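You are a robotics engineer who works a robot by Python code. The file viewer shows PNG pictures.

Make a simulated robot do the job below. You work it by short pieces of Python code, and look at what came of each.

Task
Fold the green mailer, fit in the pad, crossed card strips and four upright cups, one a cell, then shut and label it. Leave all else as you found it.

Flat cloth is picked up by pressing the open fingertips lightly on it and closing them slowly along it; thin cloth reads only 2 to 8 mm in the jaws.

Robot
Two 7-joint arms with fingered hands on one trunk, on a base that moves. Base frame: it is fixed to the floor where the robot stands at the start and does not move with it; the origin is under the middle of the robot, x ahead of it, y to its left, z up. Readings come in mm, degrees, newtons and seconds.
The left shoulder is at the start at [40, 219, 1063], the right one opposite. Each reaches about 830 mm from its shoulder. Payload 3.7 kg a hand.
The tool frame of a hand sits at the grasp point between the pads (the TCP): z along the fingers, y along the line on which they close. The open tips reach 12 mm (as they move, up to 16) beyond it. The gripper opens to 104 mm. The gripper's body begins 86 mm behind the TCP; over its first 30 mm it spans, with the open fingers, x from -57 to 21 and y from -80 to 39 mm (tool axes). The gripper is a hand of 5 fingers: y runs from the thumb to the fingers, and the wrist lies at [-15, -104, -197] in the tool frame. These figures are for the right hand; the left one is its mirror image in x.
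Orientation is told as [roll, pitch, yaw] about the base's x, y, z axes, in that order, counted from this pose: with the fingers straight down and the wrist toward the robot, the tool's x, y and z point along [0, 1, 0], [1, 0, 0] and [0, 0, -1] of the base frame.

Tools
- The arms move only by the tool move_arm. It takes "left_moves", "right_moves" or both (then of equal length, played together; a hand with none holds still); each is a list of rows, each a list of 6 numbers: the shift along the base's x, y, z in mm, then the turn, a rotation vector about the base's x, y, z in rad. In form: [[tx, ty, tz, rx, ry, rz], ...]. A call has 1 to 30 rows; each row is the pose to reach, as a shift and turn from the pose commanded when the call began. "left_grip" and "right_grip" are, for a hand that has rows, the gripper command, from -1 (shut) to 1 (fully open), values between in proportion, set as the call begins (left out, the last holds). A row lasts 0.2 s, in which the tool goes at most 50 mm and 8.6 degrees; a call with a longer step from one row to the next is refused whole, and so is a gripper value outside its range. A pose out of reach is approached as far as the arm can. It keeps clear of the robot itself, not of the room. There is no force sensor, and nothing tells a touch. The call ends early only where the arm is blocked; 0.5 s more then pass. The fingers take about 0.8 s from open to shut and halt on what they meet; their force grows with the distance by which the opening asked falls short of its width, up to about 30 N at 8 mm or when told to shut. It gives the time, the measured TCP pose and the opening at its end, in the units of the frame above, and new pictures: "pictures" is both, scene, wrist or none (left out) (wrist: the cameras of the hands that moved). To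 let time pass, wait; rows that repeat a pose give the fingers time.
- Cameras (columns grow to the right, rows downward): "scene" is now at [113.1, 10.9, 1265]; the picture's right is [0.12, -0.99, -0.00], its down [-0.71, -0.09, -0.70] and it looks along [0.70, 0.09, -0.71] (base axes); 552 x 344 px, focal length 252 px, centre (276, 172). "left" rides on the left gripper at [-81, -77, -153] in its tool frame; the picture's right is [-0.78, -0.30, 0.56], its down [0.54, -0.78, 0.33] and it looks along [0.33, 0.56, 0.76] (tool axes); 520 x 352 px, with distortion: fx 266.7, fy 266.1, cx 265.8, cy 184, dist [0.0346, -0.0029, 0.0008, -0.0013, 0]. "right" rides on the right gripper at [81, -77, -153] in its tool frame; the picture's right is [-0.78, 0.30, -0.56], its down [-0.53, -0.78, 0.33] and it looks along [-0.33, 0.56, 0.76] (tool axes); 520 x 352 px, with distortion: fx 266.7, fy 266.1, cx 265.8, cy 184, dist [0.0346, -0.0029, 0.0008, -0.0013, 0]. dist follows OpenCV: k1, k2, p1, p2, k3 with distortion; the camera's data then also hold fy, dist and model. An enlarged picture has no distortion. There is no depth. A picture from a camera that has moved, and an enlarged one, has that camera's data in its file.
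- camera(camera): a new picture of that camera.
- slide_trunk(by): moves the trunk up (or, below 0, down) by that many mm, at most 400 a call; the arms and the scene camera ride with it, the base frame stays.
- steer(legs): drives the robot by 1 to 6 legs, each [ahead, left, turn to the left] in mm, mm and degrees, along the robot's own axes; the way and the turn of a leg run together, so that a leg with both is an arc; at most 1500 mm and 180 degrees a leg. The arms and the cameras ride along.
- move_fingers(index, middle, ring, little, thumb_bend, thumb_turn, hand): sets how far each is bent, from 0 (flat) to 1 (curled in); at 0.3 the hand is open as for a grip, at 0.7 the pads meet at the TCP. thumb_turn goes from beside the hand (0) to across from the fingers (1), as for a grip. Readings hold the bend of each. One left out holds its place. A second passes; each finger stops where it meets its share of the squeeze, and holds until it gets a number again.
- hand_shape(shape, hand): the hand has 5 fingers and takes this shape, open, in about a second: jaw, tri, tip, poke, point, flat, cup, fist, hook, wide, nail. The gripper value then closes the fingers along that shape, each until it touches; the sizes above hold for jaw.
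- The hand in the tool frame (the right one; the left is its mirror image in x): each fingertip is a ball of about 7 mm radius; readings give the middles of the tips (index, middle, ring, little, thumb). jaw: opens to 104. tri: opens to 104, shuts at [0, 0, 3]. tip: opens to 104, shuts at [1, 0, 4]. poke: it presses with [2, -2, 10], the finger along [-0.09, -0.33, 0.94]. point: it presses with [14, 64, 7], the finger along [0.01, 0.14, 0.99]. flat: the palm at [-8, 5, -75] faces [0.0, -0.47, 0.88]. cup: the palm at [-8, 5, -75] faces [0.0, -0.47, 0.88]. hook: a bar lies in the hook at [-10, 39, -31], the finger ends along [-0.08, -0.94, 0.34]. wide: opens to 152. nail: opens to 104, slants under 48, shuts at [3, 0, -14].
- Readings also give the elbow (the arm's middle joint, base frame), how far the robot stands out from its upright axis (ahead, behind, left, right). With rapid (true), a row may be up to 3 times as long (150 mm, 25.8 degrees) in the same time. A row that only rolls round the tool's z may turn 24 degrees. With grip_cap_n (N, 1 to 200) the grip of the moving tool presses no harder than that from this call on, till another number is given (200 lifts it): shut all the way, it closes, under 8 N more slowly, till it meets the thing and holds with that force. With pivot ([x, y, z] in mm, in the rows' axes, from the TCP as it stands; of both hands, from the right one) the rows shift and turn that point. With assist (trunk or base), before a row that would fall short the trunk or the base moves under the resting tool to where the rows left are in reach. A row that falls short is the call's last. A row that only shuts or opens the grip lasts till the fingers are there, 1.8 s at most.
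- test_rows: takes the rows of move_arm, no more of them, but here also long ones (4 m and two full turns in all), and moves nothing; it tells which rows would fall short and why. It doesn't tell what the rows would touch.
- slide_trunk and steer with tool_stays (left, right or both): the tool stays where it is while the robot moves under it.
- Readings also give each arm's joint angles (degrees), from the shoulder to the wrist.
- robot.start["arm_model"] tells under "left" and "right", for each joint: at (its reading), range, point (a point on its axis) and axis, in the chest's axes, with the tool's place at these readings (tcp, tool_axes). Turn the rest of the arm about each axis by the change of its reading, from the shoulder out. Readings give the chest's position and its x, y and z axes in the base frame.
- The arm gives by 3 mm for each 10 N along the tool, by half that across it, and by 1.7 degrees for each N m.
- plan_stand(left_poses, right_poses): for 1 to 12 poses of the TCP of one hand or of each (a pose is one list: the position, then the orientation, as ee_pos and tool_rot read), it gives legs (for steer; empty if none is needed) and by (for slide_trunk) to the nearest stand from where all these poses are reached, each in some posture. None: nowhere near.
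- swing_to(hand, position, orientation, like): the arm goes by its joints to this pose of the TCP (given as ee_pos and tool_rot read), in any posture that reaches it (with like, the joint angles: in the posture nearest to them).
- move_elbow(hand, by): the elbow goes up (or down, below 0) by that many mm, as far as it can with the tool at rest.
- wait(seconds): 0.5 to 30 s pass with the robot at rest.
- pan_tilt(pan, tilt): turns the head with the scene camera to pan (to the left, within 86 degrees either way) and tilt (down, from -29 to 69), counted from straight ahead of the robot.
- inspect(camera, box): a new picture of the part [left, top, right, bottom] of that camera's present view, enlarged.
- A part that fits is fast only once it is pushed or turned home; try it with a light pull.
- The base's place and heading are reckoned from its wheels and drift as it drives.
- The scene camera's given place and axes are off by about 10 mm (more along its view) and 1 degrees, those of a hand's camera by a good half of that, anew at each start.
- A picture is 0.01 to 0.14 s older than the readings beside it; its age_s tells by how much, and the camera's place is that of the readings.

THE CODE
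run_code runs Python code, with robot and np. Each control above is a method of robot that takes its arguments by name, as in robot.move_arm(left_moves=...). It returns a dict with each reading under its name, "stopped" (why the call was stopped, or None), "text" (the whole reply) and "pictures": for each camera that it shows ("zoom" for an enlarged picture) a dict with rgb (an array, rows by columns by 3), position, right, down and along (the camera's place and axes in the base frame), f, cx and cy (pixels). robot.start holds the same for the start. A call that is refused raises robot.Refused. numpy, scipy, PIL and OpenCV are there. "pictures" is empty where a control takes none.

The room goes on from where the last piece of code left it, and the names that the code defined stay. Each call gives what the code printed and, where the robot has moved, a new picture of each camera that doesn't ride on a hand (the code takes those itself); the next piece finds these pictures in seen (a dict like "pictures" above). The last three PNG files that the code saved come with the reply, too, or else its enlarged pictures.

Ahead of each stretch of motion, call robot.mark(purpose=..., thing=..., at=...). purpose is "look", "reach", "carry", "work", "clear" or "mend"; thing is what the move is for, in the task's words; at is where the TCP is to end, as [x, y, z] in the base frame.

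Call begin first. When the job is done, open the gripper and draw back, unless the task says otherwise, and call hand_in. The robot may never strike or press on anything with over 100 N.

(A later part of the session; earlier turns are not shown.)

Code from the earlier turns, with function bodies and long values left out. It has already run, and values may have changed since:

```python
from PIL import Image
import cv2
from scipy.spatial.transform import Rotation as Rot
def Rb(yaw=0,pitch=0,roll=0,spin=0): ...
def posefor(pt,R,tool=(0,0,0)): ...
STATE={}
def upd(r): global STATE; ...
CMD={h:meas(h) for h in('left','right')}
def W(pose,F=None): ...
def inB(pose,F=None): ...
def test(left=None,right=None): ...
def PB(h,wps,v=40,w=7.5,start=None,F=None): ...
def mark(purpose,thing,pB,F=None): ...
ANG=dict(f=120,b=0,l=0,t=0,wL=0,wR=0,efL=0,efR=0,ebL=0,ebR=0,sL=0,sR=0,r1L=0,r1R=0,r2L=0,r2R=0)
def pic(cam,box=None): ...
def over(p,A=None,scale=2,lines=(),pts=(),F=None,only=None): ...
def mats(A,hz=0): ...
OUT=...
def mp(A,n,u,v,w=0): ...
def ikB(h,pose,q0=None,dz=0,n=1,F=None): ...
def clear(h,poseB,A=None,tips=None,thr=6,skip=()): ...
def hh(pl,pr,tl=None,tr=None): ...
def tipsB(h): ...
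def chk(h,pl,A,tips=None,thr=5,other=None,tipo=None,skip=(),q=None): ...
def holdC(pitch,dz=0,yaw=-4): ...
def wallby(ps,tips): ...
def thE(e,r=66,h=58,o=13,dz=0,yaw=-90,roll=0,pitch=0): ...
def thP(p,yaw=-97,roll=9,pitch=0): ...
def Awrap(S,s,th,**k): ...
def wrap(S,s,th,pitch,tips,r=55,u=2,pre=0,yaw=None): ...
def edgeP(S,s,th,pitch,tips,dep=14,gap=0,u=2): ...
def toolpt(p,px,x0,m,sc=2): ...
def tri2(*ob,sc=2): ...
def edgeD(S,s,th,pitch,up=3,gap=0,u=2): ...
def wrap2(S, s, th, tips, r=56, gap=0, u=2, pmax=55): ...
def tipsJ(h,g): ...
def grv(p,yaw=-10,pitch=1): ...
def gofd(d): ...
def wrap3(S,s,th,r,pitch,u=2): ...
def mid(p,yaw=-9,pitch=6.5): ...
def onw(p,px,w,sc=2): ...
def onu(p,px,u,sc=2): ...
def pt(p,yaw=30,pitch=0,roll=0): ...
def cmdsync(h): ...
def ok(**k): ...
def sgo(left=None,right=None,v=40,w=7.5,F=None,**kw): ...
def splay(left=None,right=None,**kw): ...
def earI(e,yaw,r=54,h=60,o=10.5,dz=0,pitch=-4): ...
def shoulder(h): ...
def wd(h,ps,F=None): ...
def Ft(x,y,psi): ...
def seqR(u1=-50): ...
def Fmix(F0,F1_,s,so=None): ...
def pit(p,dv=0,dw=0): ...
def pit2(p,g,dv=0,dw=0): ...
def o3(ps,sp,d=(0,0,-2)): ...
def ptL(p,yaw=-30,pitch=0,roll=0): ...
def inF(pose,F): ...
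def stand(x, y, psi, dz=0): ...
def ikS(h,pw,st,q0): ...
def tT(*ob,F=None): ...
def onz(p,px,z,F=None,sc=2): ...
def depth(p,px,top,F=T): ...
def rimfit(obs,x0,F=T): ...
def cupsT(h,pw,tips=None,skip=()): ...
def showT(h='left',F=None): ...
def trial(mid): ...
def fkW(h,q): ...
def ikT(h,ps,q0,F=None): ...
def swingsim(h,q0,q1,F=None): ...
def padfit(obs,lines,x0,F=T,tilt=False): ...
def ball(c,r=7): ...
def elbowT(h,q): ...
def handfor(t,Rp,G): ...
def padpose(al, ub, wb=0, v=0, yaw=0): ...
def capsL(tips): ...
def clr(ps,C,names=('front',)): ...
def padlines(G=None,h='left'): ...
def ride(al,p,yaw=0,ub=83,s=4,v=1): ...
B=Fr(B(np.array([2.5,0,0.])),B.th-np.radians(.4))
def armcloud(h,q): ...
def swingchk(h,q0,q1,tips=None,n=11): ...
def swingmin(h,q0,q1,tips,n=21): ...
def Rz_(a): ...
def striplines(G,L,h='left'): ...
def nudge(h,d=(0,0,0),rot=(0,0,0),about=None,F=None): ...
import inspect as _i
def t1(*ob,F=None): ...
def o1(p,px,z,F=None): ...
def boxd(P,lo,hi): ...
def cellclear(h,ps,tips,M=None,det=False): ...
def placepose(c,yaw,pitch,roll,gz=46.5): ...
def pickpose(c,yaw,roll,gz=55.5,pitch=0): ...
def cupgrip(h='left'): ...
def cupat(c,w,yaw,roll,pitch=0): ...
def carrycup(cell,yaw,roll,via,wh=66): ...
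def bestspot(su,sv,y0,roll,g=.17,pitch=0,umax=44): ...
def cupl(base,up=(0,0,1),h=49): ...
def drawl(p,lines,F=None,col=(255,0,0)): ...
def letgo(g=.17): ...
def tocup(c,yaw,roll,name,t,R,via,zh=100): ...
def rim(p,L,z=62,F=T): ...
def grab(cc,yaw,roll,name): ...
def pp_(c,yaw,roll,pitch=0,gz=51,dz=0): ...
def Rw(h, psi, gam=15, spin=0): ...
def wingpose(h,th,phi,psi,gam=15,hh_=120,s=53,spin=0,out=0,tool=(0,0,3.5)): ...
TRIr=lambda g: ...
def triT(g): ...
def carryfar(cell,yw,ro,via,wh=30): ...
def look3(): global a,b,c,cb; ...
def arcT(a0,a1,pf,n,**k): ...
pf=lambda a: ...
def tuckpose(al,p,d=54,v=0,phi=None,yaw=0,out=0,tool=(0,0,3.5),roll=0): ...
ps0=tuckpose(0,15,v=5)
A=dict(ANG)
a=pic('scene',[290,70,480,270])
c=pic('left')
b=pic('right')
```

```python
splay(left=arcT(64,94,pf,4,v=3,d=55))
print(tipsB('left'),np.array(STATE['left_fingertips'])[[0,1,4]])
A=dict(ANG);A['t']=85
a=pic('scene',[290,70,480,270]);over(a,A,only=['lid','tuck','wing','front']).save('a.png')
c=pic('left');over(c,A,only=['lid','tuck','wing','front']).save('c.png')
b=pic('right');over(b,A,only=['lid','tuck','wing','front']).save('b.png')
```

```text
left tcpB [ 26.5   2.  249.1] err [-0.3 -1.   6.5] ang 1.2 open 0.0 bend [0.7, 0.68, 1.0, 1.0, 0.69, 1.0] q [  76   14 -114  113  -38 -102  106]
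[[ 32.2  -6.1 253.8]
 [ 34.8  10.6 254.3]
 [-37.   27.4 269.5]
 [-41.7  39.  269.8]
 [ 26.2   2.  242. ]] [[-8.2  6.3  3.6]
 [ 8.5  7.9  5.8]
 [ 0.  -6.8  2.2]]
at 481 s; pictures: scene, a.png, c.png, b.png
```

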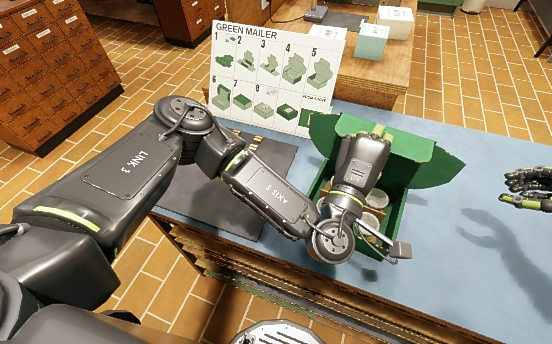

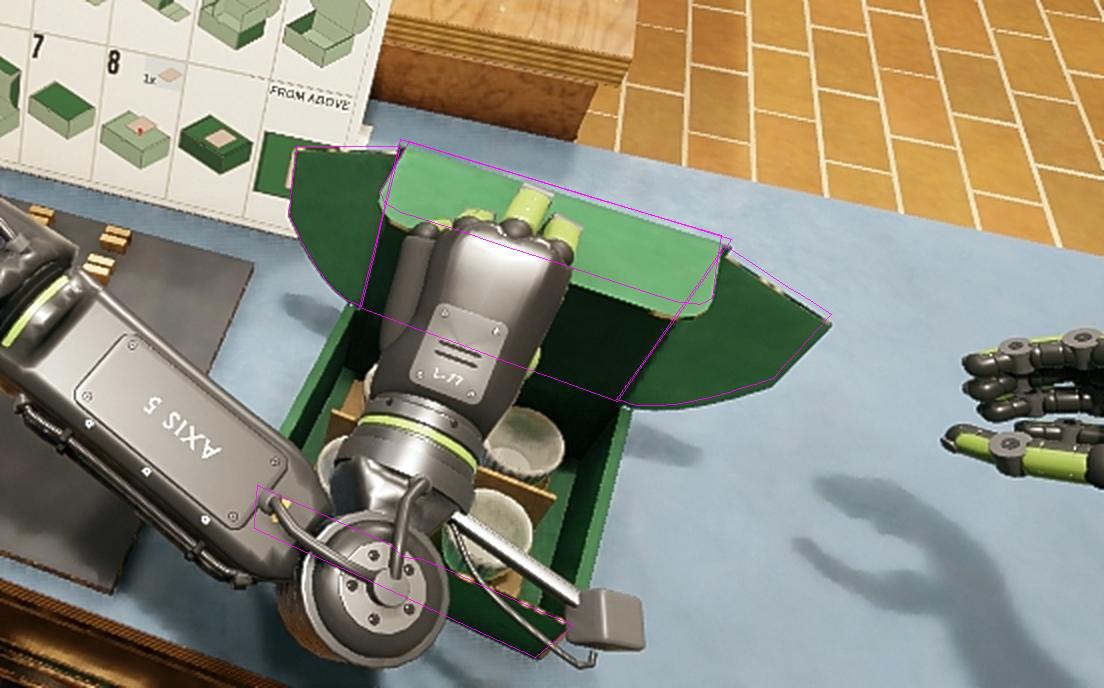

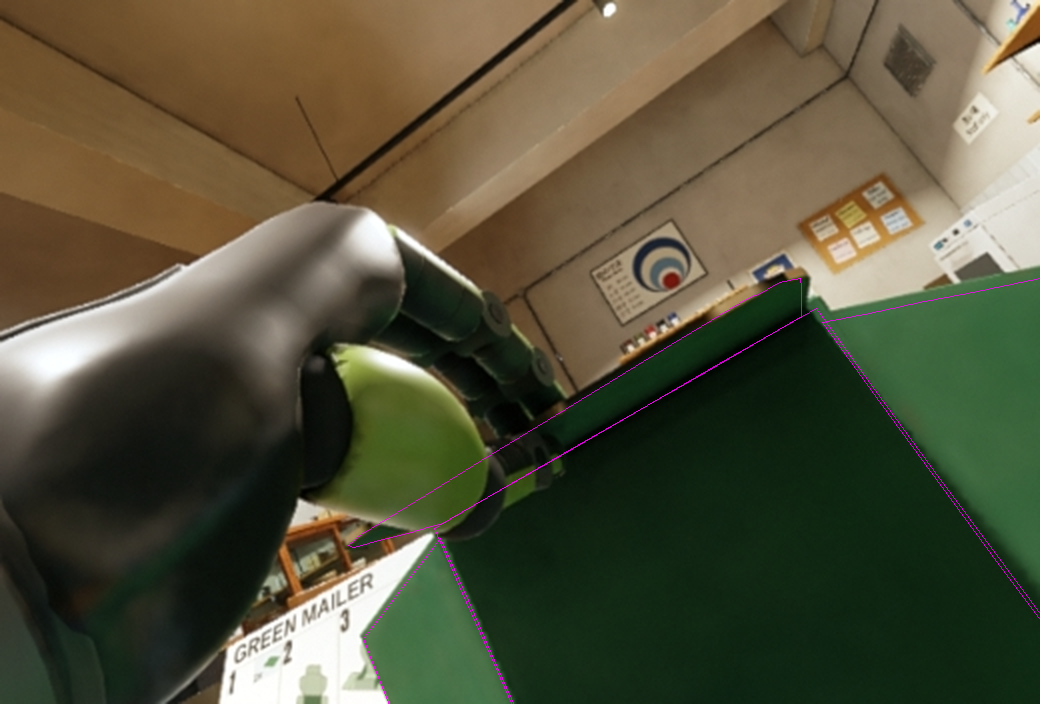

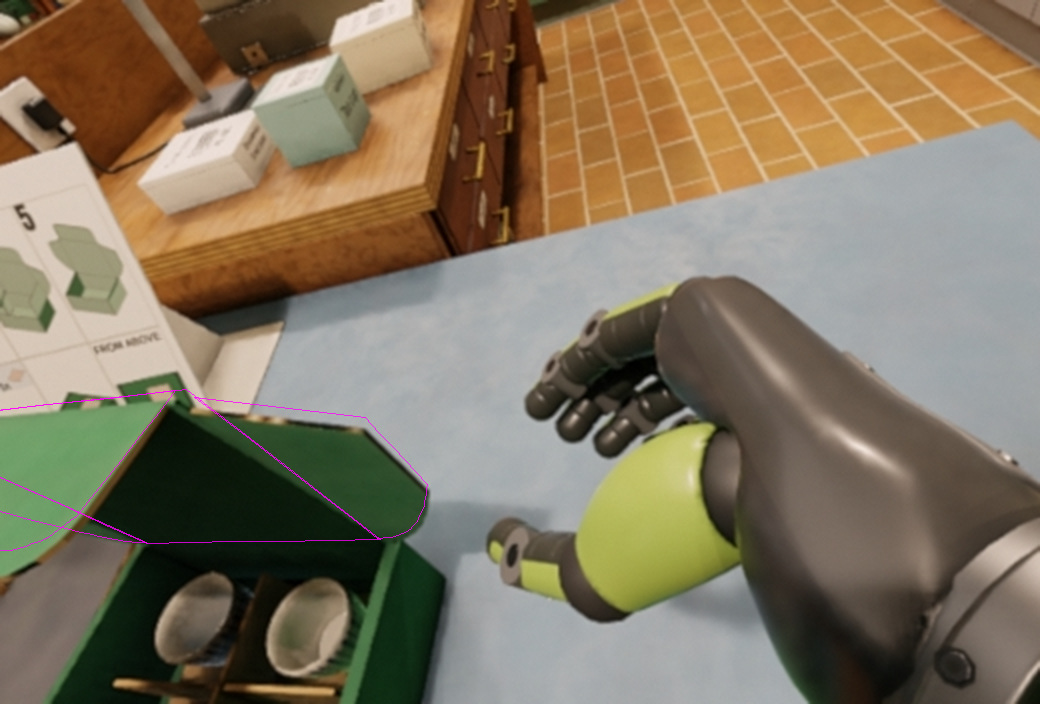

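```python
pf2=lambda a: min(15+a*(78-15)/112,79)
splay(left=arcT(94,119,pf2,3,v=3,d=55))
print(tipsB('left'),np.array(STATE['left_fingertips'])[[0,1,4]])
A=dict(ANG);A['t']=110;A['l']=1
a=pic('scene',[290,70,480,270]);over(a,A,only=['lid','tuck','wing','front']).save('a.png')
b=pic('right');over(b,A,only=['lid','tuck','wing','front']).save('b.png')
```

```text
left tcpB [ 32.1   1.7 231. ] err [-0.9 -1.3 12. ] ang 2.0 open 0.0 bend [0.67, 0.65, 1.0, 1.0, 0.7, 1.0] q [  65   13 -113  101  -57 -100  109]
[[ 38.5  -6.8 238.7]
 [ 41.2  10.4 240.9]
 [-34.3  27.2 237.8]
 [-38.9  38.8 237.1]
 [ 33.5   3.1 225.4]] [[-8.6  8.5  5.2]
 [ 8.6 11.3  7.4]
 [ 1.4 -5.3  2.3]]
at 483 s; pictures: scene, a.png, b.png
```

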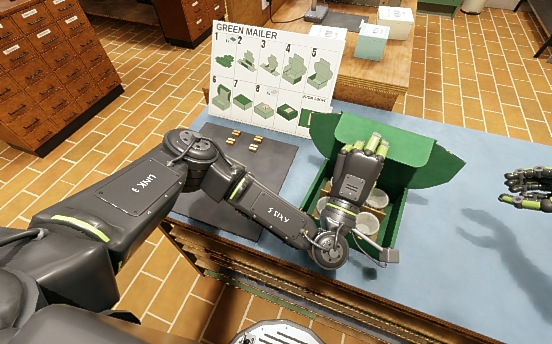

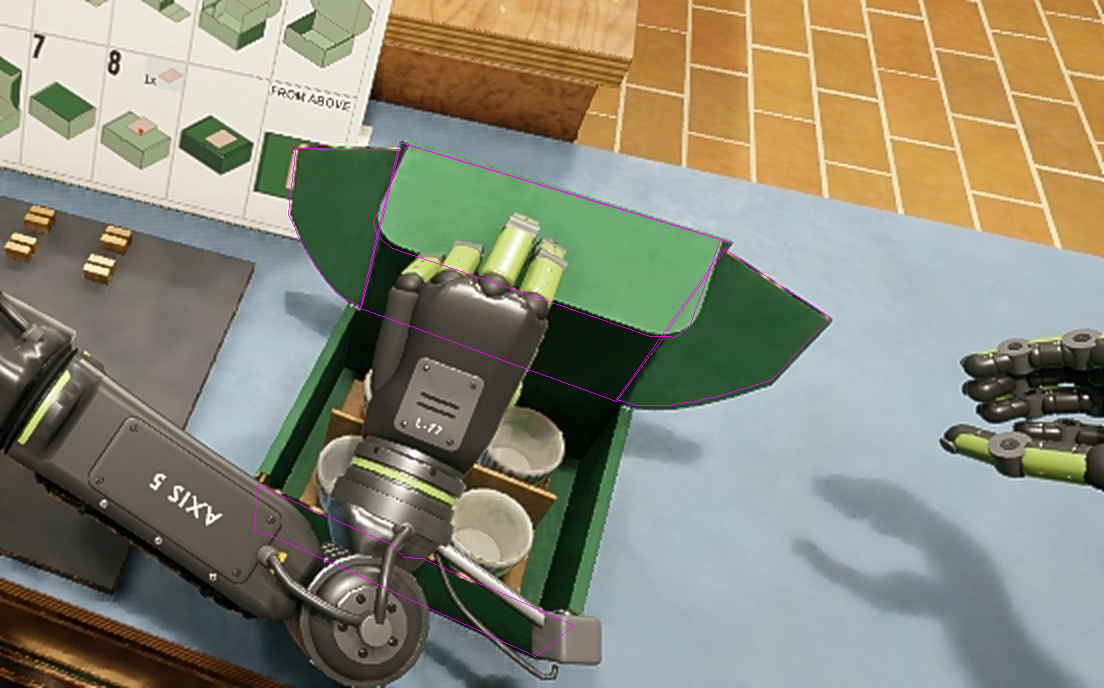

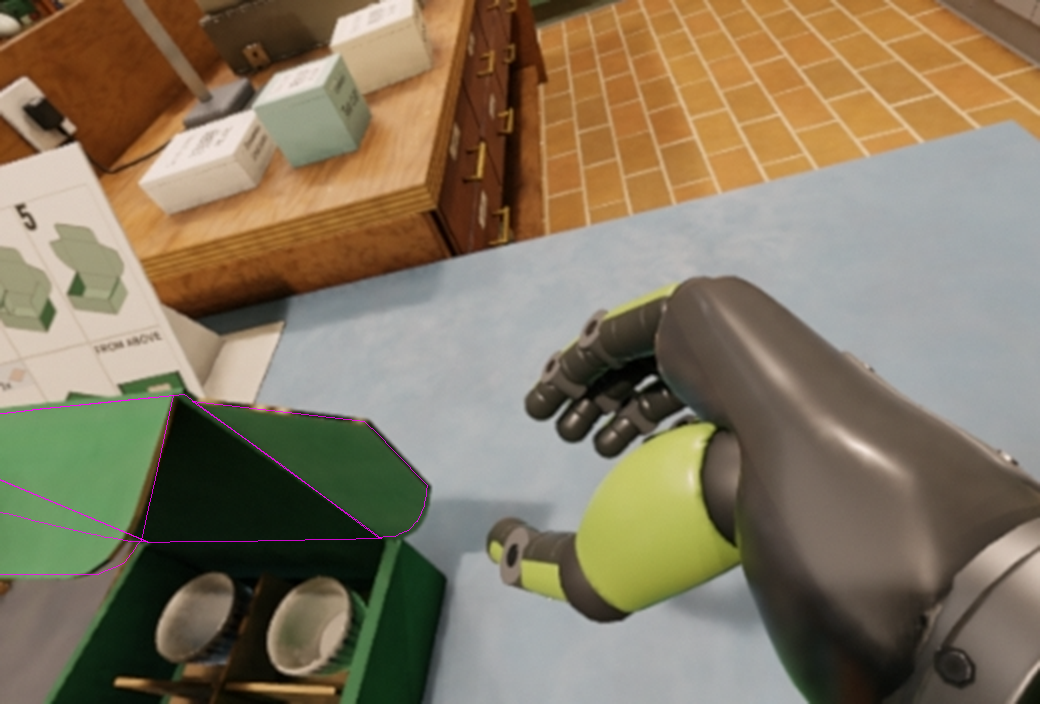

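```python
mark('clear','let the tuck flap spring back and let go',tuckpose(62,60,v=3,d=55)[0])
pf3=lambda a: 79-(119-a)*(79-62)/(119-62)
splay(left=arcT(119,62,pf3,4,v=3,d=55))
splay(left=[CMD['left']]*2,lg=-.35)
print(tipsB('left'))
A=dict(ANG);A['t']=54;A['l']=1
a=pic('scene',[290,70,480,270]);over(a,A,only=['lid','tuck','wing','front']).save('a.png')
b=pic('right');over(b,A,only=['lid','tuck','wing','front']).save('b.png')
c=pic('left');over(c,A,only=['lid','tuck','wing','front']).save('c.png')
```

```text
left tcpB [ 34.3   2.4 276.1] err [ 0.5 -0.6  3.6] ang 0.1 open 0.0 bend [0.68, 0.68, 1.0, 1.0, 0.7, 1.0] q [ 71  18 -99 118 -31 -95  94]
left tcpB [ 34.    1.9 273.9] err [ 0.2 -1.1  1.4] ang 0.2 open 33.5 bend [0.57, 0.56, 0.95, 0.96, 0.58, 1.0] q [ 71  17 -99 118 -31 -95  94]
[[ 49.   -7.4 293.1]
 [ 48.9   9.8 292.8]
 [-18.5  27.  294.9]
 [-24.   38.4 295.5]
 [ 24.8   3.2 250.9]]
at 485 s; pictures: scene, a.png, b.png, c.png
```

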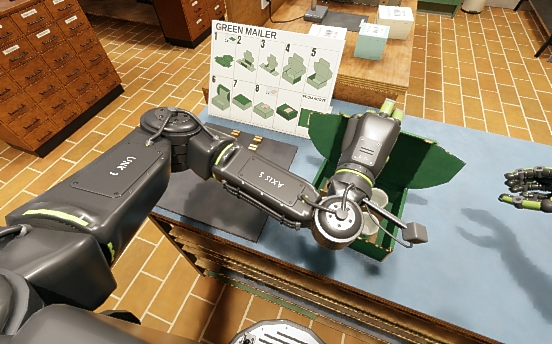

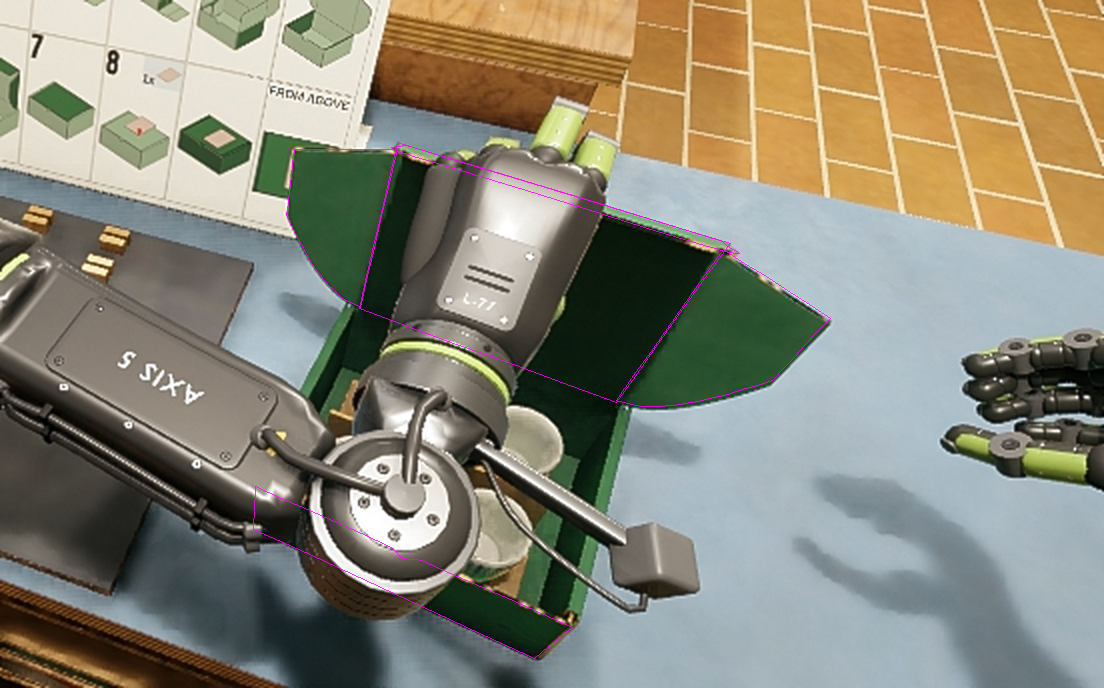

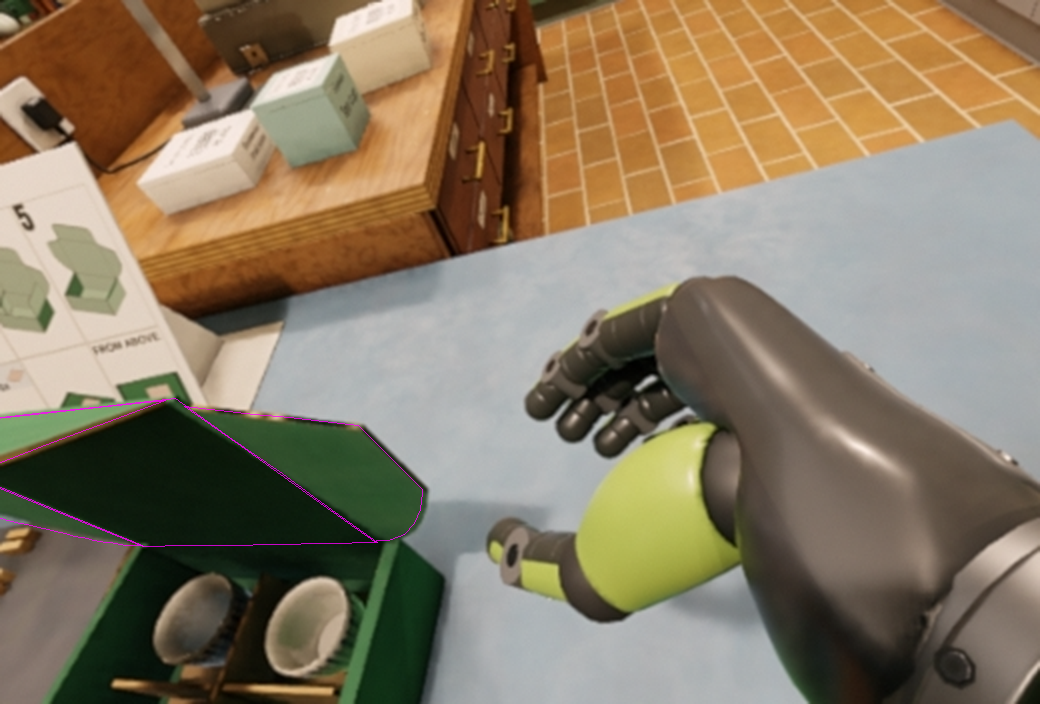

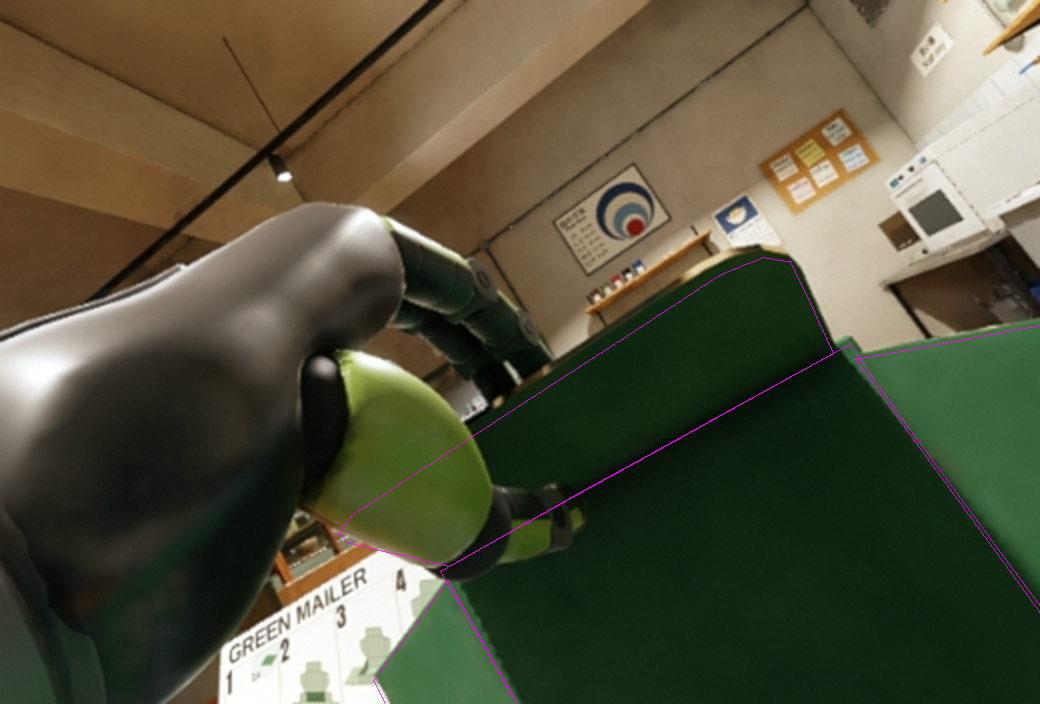

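```python
ANG['t']=53;ANG['l']=1
GAM=30
def wp(h,th,phi,psi,gam=None,s=51,**k): return wingpose(h,th,phi,psi,GAM if gam is None else gam,120,s,**k)
pL=wp('left',0,1.3,10);pR=wp('right',0,1.3,10)
preL=(pL[0]-pL[1][:,2]*42,pL[1]);preR=(pR[0]-pR[1][:,2]*42,pR[1])
p,R=inB(CMD['left'])
def slerp(R0,R1,s): return R0@Rot.from_rotvec(Rot.from_matrix(R0.T@R1).as_rotvec()*s).as_matrix()
plL=PB('left',[(p+[-34,6,18],R,25),(np.array([-15,110,275.]),slerp(R,pL[1],.35)),(np.array([28,200,245.]),slerp(R,pL[1],.8)),preL+(30,)],42,7.8)
plR=PB('right',[preR],20,4)
q=chk('left',plL,ANG,triT(-.1),15);qr=chk('right',plR,ANG,TRIr(0),15)
psi=lambda th: 10+th*.45
seq=lambda h:[W(wp(h,th,1.3,psi(th)),B) for th in np.linspace(0,110,8)]+[W(wp(h,110,ph,psi(110)-ph*.1),B) for ph in np.linspace(10,55,5)]
print(test(left=plL+seq('left'),right=plR+[plR[-1]]*(len(plL)-len(plR))+seq('right'))[:900])
for h,qq in(('left',q),('right',qr)):
    for x in seq(h)[::3]: qq,e=ikB(h,inB(x),qq);print(h,inB(x)[0].round(),qq.round(),round(e,1),wd(h,inB(x)),elbowT(h,qq))
print(hh(inB(seq('left')[7]),inB(seq('right')[7]),triT(-.95),TRIr(-.95)))
```

```text
left 15 end q [ 110.   47. -140.   94.   62.   15.  107.]
right 4 end q [ 69.  76. -86. 112.  53. -12.  99.]
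every row is in reach
left fingertips at the last pose, as now bent (base frame): [[608.0, 265.0, 918.0], [601.0, 268.0, 903.0], [533.0, 267.0, 919.0], [523.0, 270.0, 912.0], [582.0, 223.0, 910.0]]
right fingertips at the last pose, as now bent (base frame): [[645.0, 73.0, 915.0], [639.0, 67.0, 900.0], [631.0, 58.0, 887.0], [620.0, 44.0, 881.0], [604.0, 107.0, 910.0]]
left [ 84. 150. 200.] [  98.   47. -125.   93.   69.    7.   95.] 0.1 448 [-26. 501. 434.]
left [ 45. 135. 200.] [ 49.  51. -64. 117.  16. -42. 125.] 0.0 353 [-91. 519. 280.]
left [ 30.  96. 199.] [ 42.  34. -64. 124.  -7. -80. 138.] 0.2 322 [-65. 443. 216.]
left [ -5.  82. 175.] [ 37.  30. -68. 127. -17. -89. 141.] 0.1 310 [-79. 423. 190.]
left [-43.  82. 110.] [ 29.  35. -74. 125. -27. -80. 148.] 0.2 316 [-120.  448.  178.]
right [  84. -150.  200.] [ 60.  70. -77. 111.  36. -16. 112.] 0.0 379 [-142. -447.  351.]
right [  45. -135.  200.] [ 38.  63. -59. 131.   3. -55. 142.] 0.0 293 [-149. -432.  294.]
right [ 30. -96. 199.] [ 38.  39. -63. 132. -13. -96. 145.] 0.0 285 [ -89. -343.  216.]
right [ -5. -82. 175.] [  35.   33.  -69.  132.  -24. -106.  148.] 0.1 285 [ -92. -312.  188.]
right [-43. -82. 110.] [ 27.  36. -77. 129. -33. -99. 156.] 0.2 298 [-131. -328.  175.]
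wrist-wrist 60
at 485 s; pictures: scene
```

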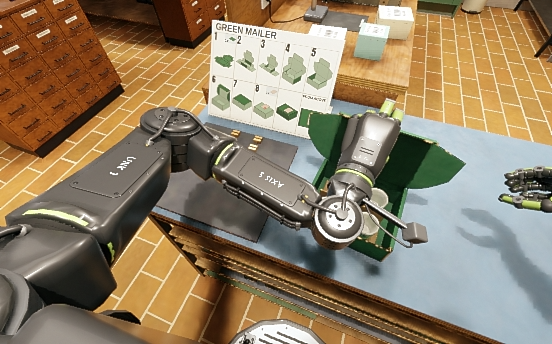

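```python
mid=(np.array([-25,60,290.]),slerp(R,pL[1],.15))
pl0=PB('left',[(p+[-34,6,18],R,25),mid],42,7.8)
q1=chk('left',pl0,ANG,triT(-.35),15)
q2,e=ikB('left',preL,np.array([44,44,-45,96,68,-38,58.]));print(q2.round(),e)
for s in np.linspace(0,1,11):
    qq=q1+(q2-q1)*s;ps=inB(fkW('left',qq));print(ps[0].round(),clear('left',ps,ANG,triT(-.35),30),elbowT('left',qq))
```

```text
0 [ 17.   6. 285.] 0 ['tuck-t0 9', 'tuck-t1 11']  271
left 4 end q [ 71.  33. -95. 138. -24. -94.  97.]
[ 45.  48. -42.  94.  86. -38.  44.] 0.006606322667036576
[-25.  60. 290.] [] [  4. 439. 320.]
[ -5.  71. 252.] ['tuck-f0 10', 'tuck-f1 9', 'tuck-t0 11', 'tuck-t1 10'] [ -3. 446. 312.]
[  7.  83. 217.] ['tuck-f0 8', 'tuck-f1 5', 'tuck-f2 25', 'tuck-t0 27', 'tuck-t1 25'] [-11. 453. 304.]
[ 14.  93. 188.] ['tuck-f0 19', 'tuck-f1 20', 'tuck-palm 19'] [-19. 460. 296.]
[ 17. 101. 166.] ['lid-f0 29', 'lid-f1 29', 'tuck-f0 28', 'tuck-palm 26', 'wingL-f0 29', 'wingL-f1 25'] [-28. 467. 290.]
[ 19. 107. 153.] ['lid-f0 24', 'lid-f1 29', 'wingL-f0 23', 'wingL-f1 18', 'wingL-t1 27'] [-37. 473. 284.]
[ 23. 112. 149.] ['lid-f0 23', 'lid-t0 28', 'wingL-f0 16', 'wingL-f1 11', 'wingL-f2 23', 'wingL-palm 26', 'wingL-t0 26', 'wingL-t1 23'] [-47. 480. 278.]
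[ 30. 120. 156.] ['lid-f0 24', 'lid-t0 25', 'wingL-f0 6', 'wingL-f1 2', 'wingL-f2 15', 'wingL-f3 26', 'wingL-palm 16', 'wingL-t0 17', 'wingL-t1 15'] [-57. 487. 274.]
[ 42. 133. 171.] ['lid-t0 25', 'wingL-f0 -6', 'wingL-f1 -10', 'wingL-f2 9', 'wingL-f3 27', 'wingL-palm 19', 'wingL-t0 5', 'wingL-t1 3'] [-67. 494. 270.]
[ 58. 154. 194.] ['wingL-f0 -7', 'wingL-f1 -2', 'wingL-f2 27', 'wingL-t0 -8', 'wingL-t1 -8'] [-77. 500. 267.]
[ 78. 186. 221.] ['wingL-t0 20', 'wingL-t1 23', 'wingL-t4 25'] [-88. 507. 264.]
at 485 s; pictures: none, as the robot has not moved
```

```python
pL=wp('left',0,1.3,10,38);pR=wp('right',0,1.3,10,36)
preL=(pL[0]-pL[1][:,2]*42,pL[1]);preR=(pR[0]-pR[1][:,2]*42,pR[1])
plL=PB('left',[(p+[-34,6,18],R,25),(np.array([-18,110,278.]),slerp(R,pL[1],.35)),(np.array([22,198,250.]),slerp(R,pL[1],.8)),preL+(30,)],42,7.8)
plR=PB('right',[preR],8,2)
q=chk('left',plL,ANG,triT(-.1),12);qr=chk('right',plR,ANG,TRIr(0),12)
mark('reach','the lid\'s side wings',pL[0])
upd(robot.hand_shape(shape='tri',hand='right'))
splay(left=plL,right=plR,lg=-.15,rg=-.15)
print(tipsB('left'),tipsB('right'))
def look(A,box=[290,70,480,270],only=['lid','tuck','wing','front','roll']):
    global a,b,c
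    a=pic('scene',box);over(a,A,only=only).save('a.png')
    b=pic('right');over(b,A,only=only).save('b.png')
    c=pic('left');over(c,A,only=only).save('c.png')
look(ANG)
```

```text
left 14 end q [  91.   55. -105.   96.  100.  -16.   53.]
right 9 end q [ 74.  76. -87. 114.  56. -21.  95.]
left tcpB [ 79.7 182.8 225.2] err [ 1.5 -0.  -1.5] ang 0.2 open 41.9 bend [0.53, 0.53, 0.95, 0.96, 0.54, 1.0] q [  88   55 -102   96   95  -17   56]
right tcpB [  79.2 -182.3  223.8] err [ 1.2  1.5 -1.6] ang 0.1 open 43.4 bend [0.53, 0.53, 0.95, 0.96, 0.53, 1.0] q [ 72  76 -86 113  55 -20  95]
[[109.  179.3 230.3]
 [108.1 188.5 216.7]
 [ 62.4 239.4 239.6]
 [ 59.3 252.2 234.9]
 [ 50.  176.1 223.3]] [[ 109.9 -179.5  228.3]
 [ 107.6 -188.9  214.9]
 [  62.  -239.3  235.2]
 [  58.8 -250.7  231. ]
 [  49.9 -174.6  222.1]]
at 490 s; pictures: scene, a.png, b.png, c.png
```

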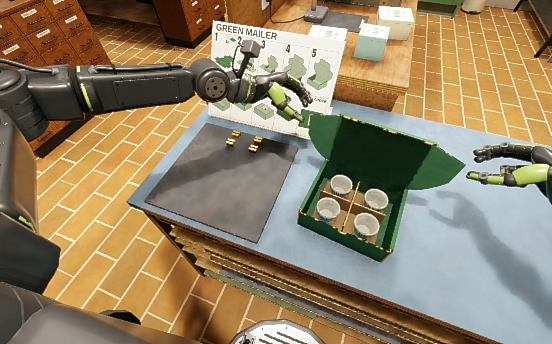

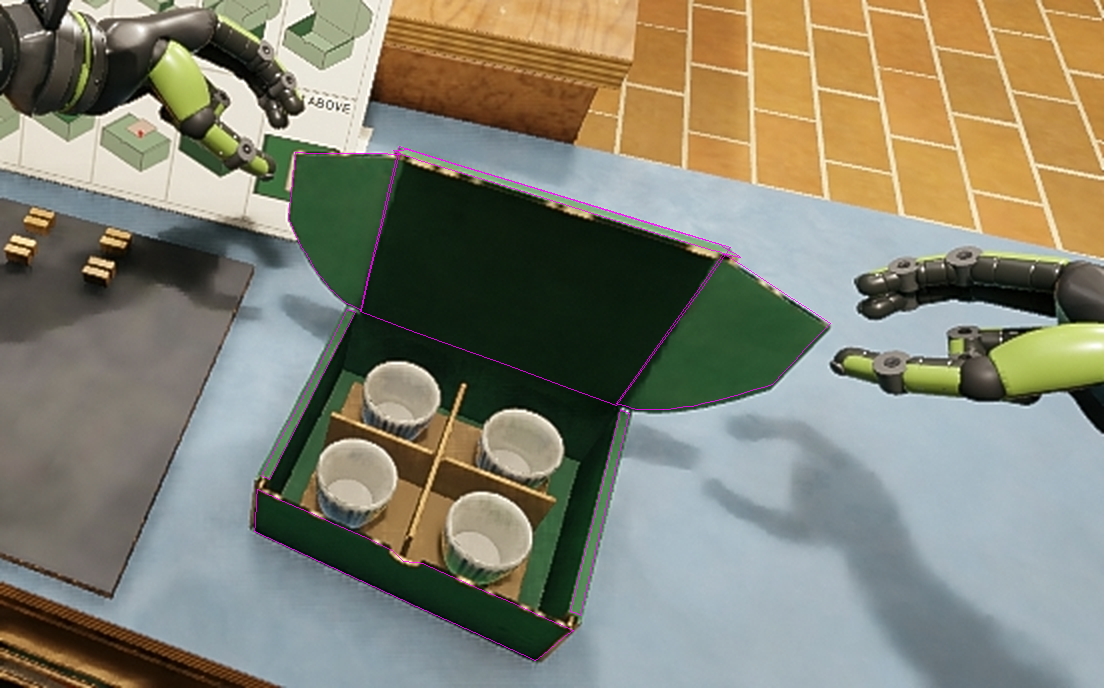

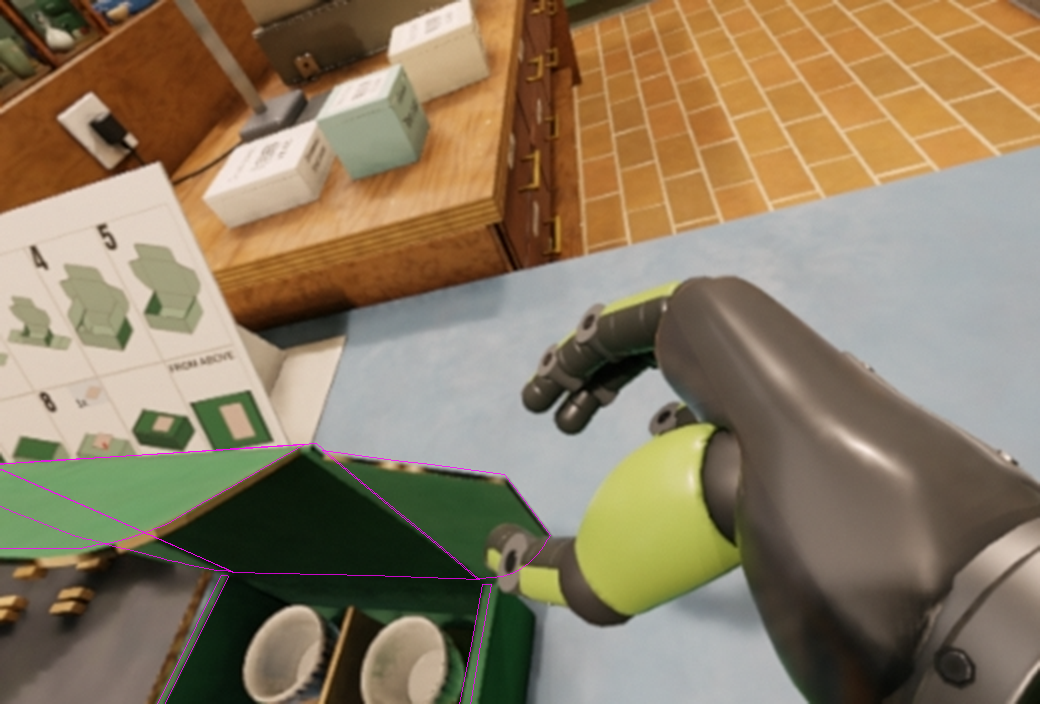

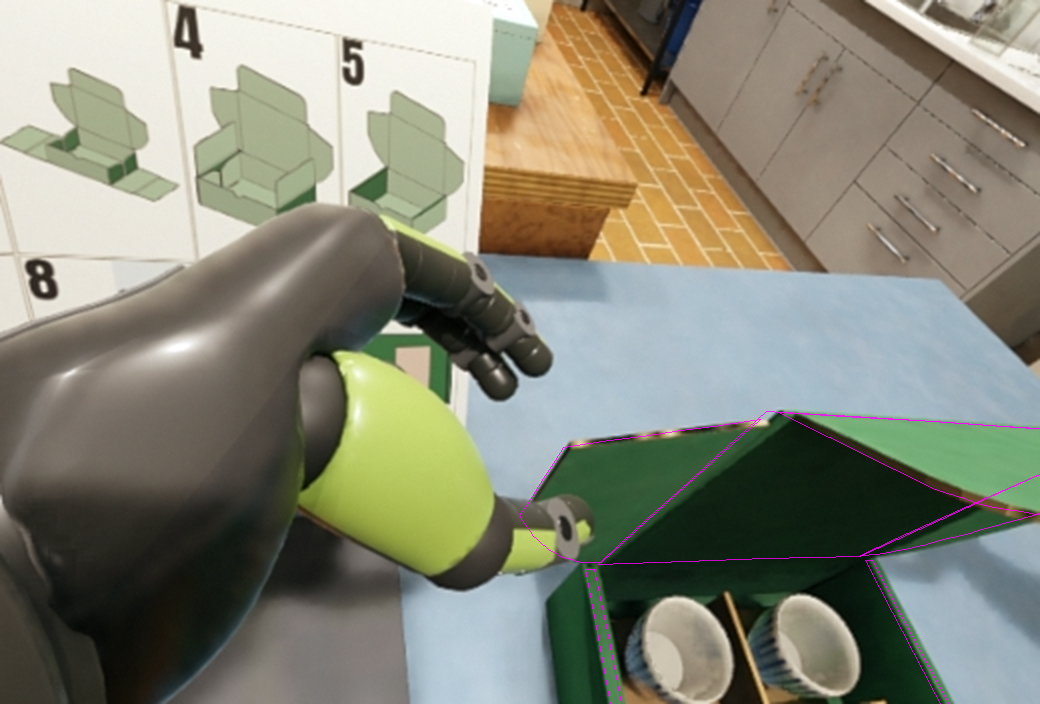

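```python
gm=lambda th: 37-7*min(th,100)/100
for h in('left','right'):
    qq=np.array(STATE[h+'_joint angles'])
    for th in range(0,111,10):
        ps=wp(h,th,1.3,psi(th),gm(th));qq,e=ikB(h,ps,qq)
        if th%20==0 or th==10: print(h,th,qq.round(),round(e,1))
sh=pic('right',[88,185,148,235]);Image.fromarray(sh['rgb']).resize((1040,704),Image.BICUBIC).save('b.png')
```

```text
left 0 [  88.   50. -106.   95.   80.  -11.   73.] 0.2
left 10 [ 79.  53. -95. 101.  54. -18.  96.] 0.3
left 20 [ 71.  54. -86. 106.  40. -26. 108.] 0.0
left 40 [ 61.  53. -76. 115.  22. -40. 124.] 0.0
left 60 [ 55.  49. -72. 121.  10. -55. 135.] 0.0
left 80 [ 51.  42. -72. 124.   1. -71. 142.] 0.0
left 100 [ 50.  33. -73. 123.  -7. -85. 146.] 0.0
right 0 [ 68.  70. -83. 112.  42. -23. 106.] 0.1
right 10 [ 62.  70. -78. 117.  30. -29. 118.] 0.1
right 20 [ 57.  70. -74. 122.  21. -36. 128.] 0.1
right 40 [ 51.  67. -71. 129.   9. -51. 141.] 0.0
right 60 [ 49.  60. -71. 133.   1. -69. 148.] 0.0
right 80 [ 47.  50. -72. 134.  -5. -86. 152.] 0.0
right 100 [  47.   39.  -73.  131.  -11. -101.  154.] 0.0
at 490 s; pictures: b.png
```

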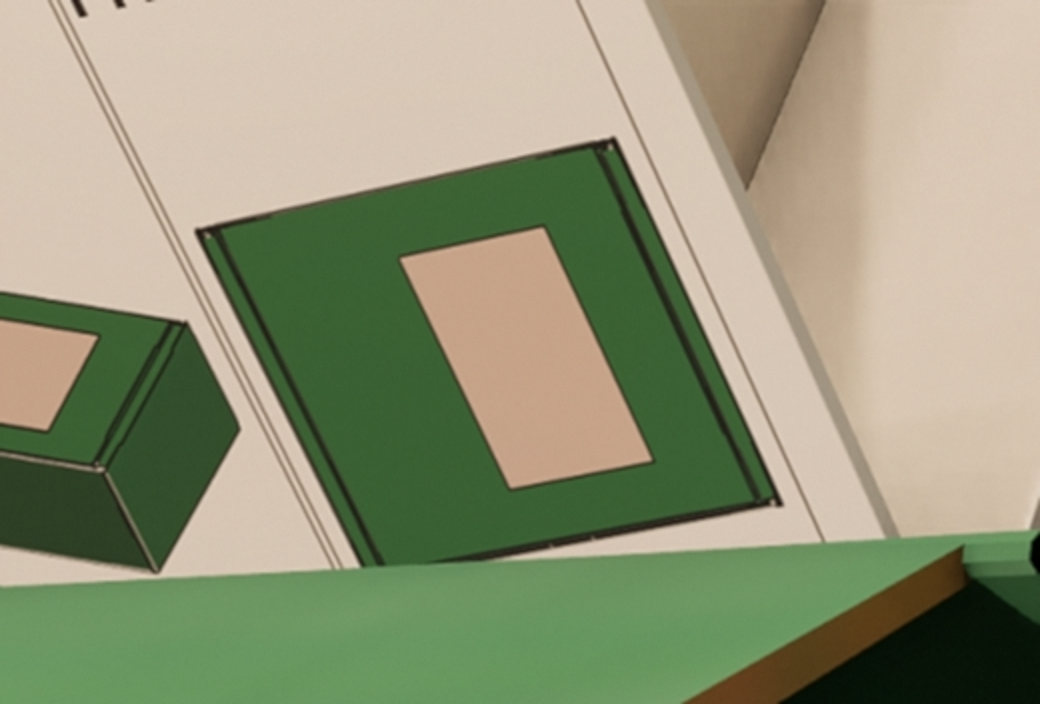

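```python
H=cv2.getPerspectiveTransform(np.float32([(196,230),(614,138),(783,505),(369,582)]),np.float32([(87.5,107.7),(87.5,-107.7),(-87.5,-107.7),(-87.5,107.7)]))
LAB=cv2.perspectiveTransform(np.float32([[(399,258),(544,226),(654,461),(510,490)]]),H)[0];print(LAB.round(1),LAB.mean(0))
mark('reach','the lid\'s side wings',pL[0])
sgo(left=[pL+(18,)],right=[pR+(18,)])
splay(left=[CMD['left']],right=[CMD['right']],lg=-1,rg=-1,grip_cap_n=22)
print(tipsB('left')[[0,1,4]],tipsB('right')[[0,1,4]])
look(ANG)
```

```text
[[ 56.   17.4]
 [ 56.4 -57.2]
 [-56.8 -57.2]
 [-57.4  17.4]] [ -0.42 -19.88]
left tcpB [ 85.  149.3 202.4] err [ 1.  -0.9  1.6] ang 0.2 open 41.9 bend [0.53, 0.53, 0.95, 0.96, 0.54, 1.0] q [  87   50 -104   96   78  -14   74]
right tcpB [  83.9 -149.6  200.8] err [0.  0.7 0.1] ang 0.0 open 43.5 bend [0.53, 0.53, 0.95, 0.96, 0.53, 1.0] q [ 69  70 -85 113  40 -22 108]
left tcpB [ 85.  148.9 201.9] err [ 1.1 -1.3  1.1] ang 0.1 open 0.1 bend [0.71, 0.69, 1.0, 1.0, 0.7, 1.0] q [  87   50 -104   96   78  -14   74]
right tcpB [  84.1 -149.1  200.9] err [0.2 1.2 0.2] ang 0.1 open 0.1 bend [0.71, 0.71, 0.98, 0.99, 0.68, 1.0] q [ 69  70 -85 113  40 -22 109]
[[ 91.4 142.4 207.5]
 [ 90.2 151.1 192.9]
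 [ 80.2 145.7 199.8]] [[  87.8 -143.6  203.2]
 [  88.1 -151.1  192.5]
 [  75.5 -146.2  198.6]]
at 494 s; pictures: scene, a.png, b.png, c.png
```

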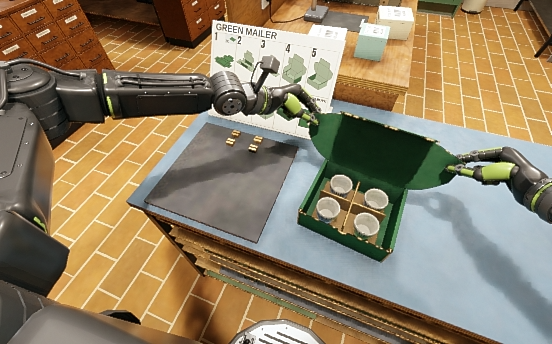

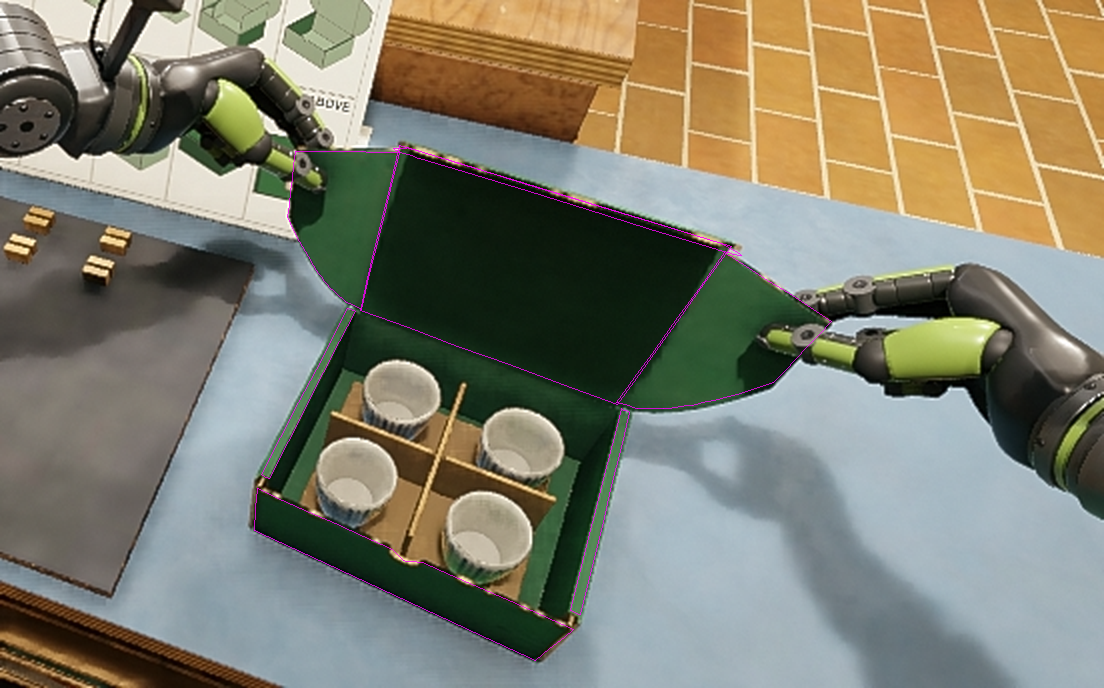

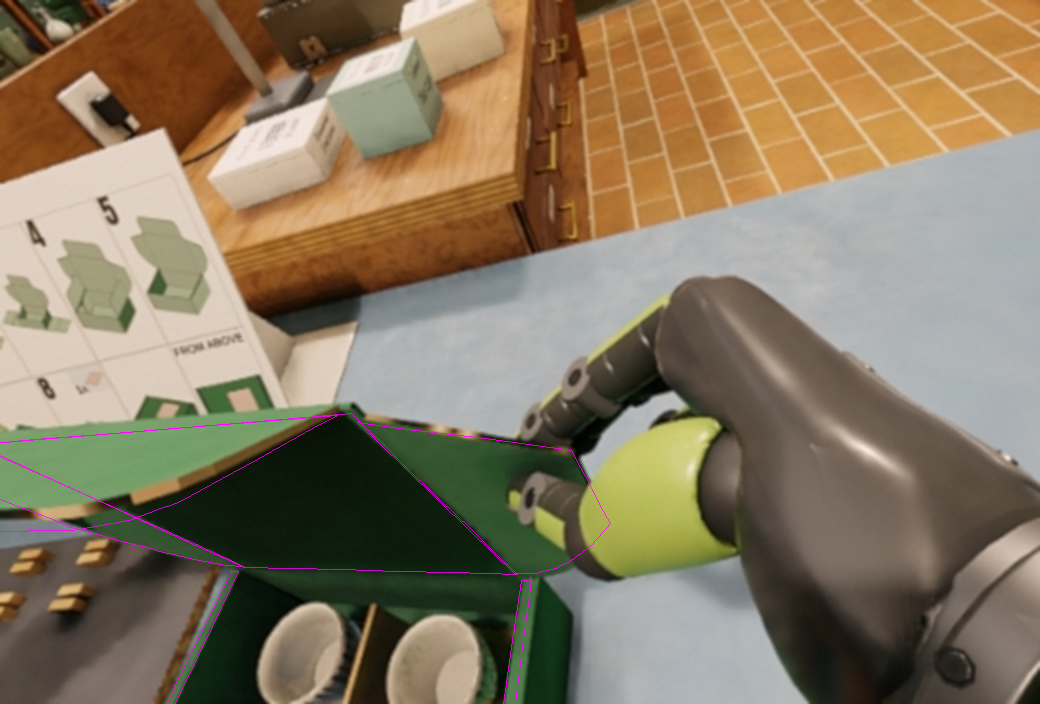

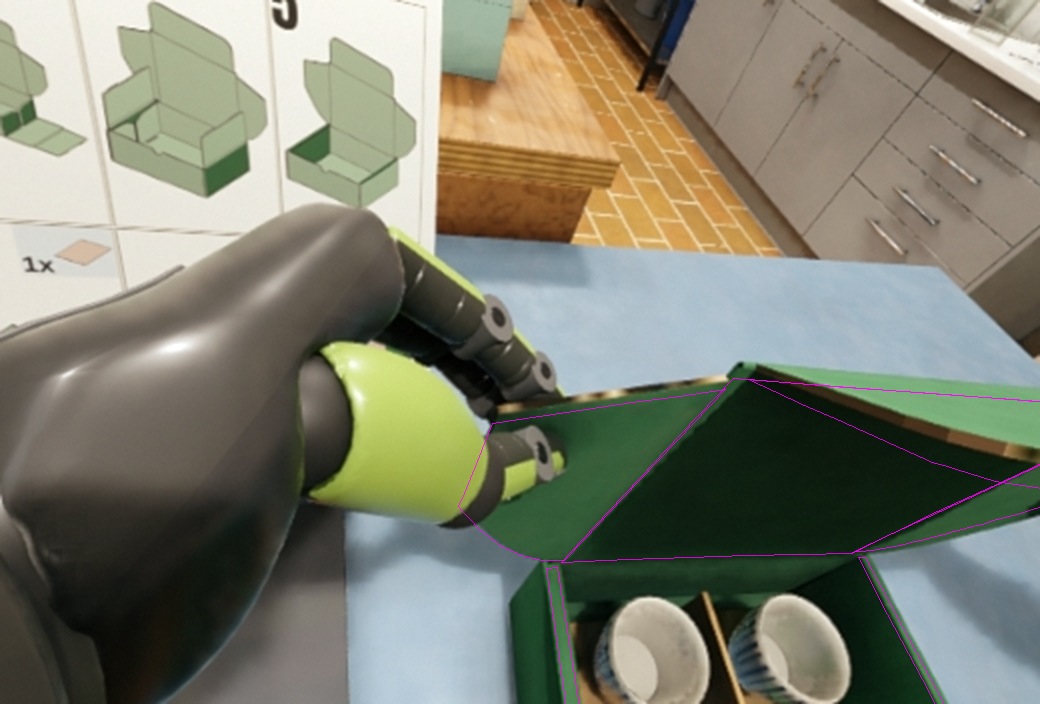

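```python
def wq(h,th,phi,ex,ps_=None,g_=None):
    p,R=wp(h,th,phi,psi(th) if ps_ is None else ps_,gm(th) if g_ is None else g_,s=50)
    return W((p+[0,ex*(1 if h=='right' else -1),0],R),B)
ths=[6,14,24,35,47,60]
mark('work','fold the lid\'s side wings in',wp('left',100,1.3,55)[0])
splay(left=[wq('left',t_,1,min(5,t_/5)) for t_ in ths],right=[wq('right',t_,1,min(5,t_/5)) for t_ in ths])
print(tipsB('left')[[0,1,4]],tipsB('right')[[0,1,4]])
A=dict(ANG);A.update(wL=58,wR=58);look(A)
```

```text
left tcpB [ 41.6 127.6 200.1] err [2.3 7.6 0.3] ang 1.4 open 0.1 bend [0.7, 0.7, 1.0, 1.0, 0.7, 1.0] q [ 57  49 -74 122  10 -57 136]
right tcpB [  42.2 -126.6  198.3] err [ 2.8 -6.7 -1.5] ang 1.2 open 0.1 bend [0.7, 0.71, 1.0, 1.0, 0.67, 1.0] q [ 51  60 -72 133   3 -71 148]
[[ 52.9 124.9 206.7]
 [ 45.3 131.4 190.7]
 [ 38.8 121.7 200.2]] [[  51.2 -123.   203.9]
 [  43.7 -129.7  189.8]
 [  36.3 -118.8  200. ]]
at 496 s; pictures: scene, a.png, b.png, c.png
```

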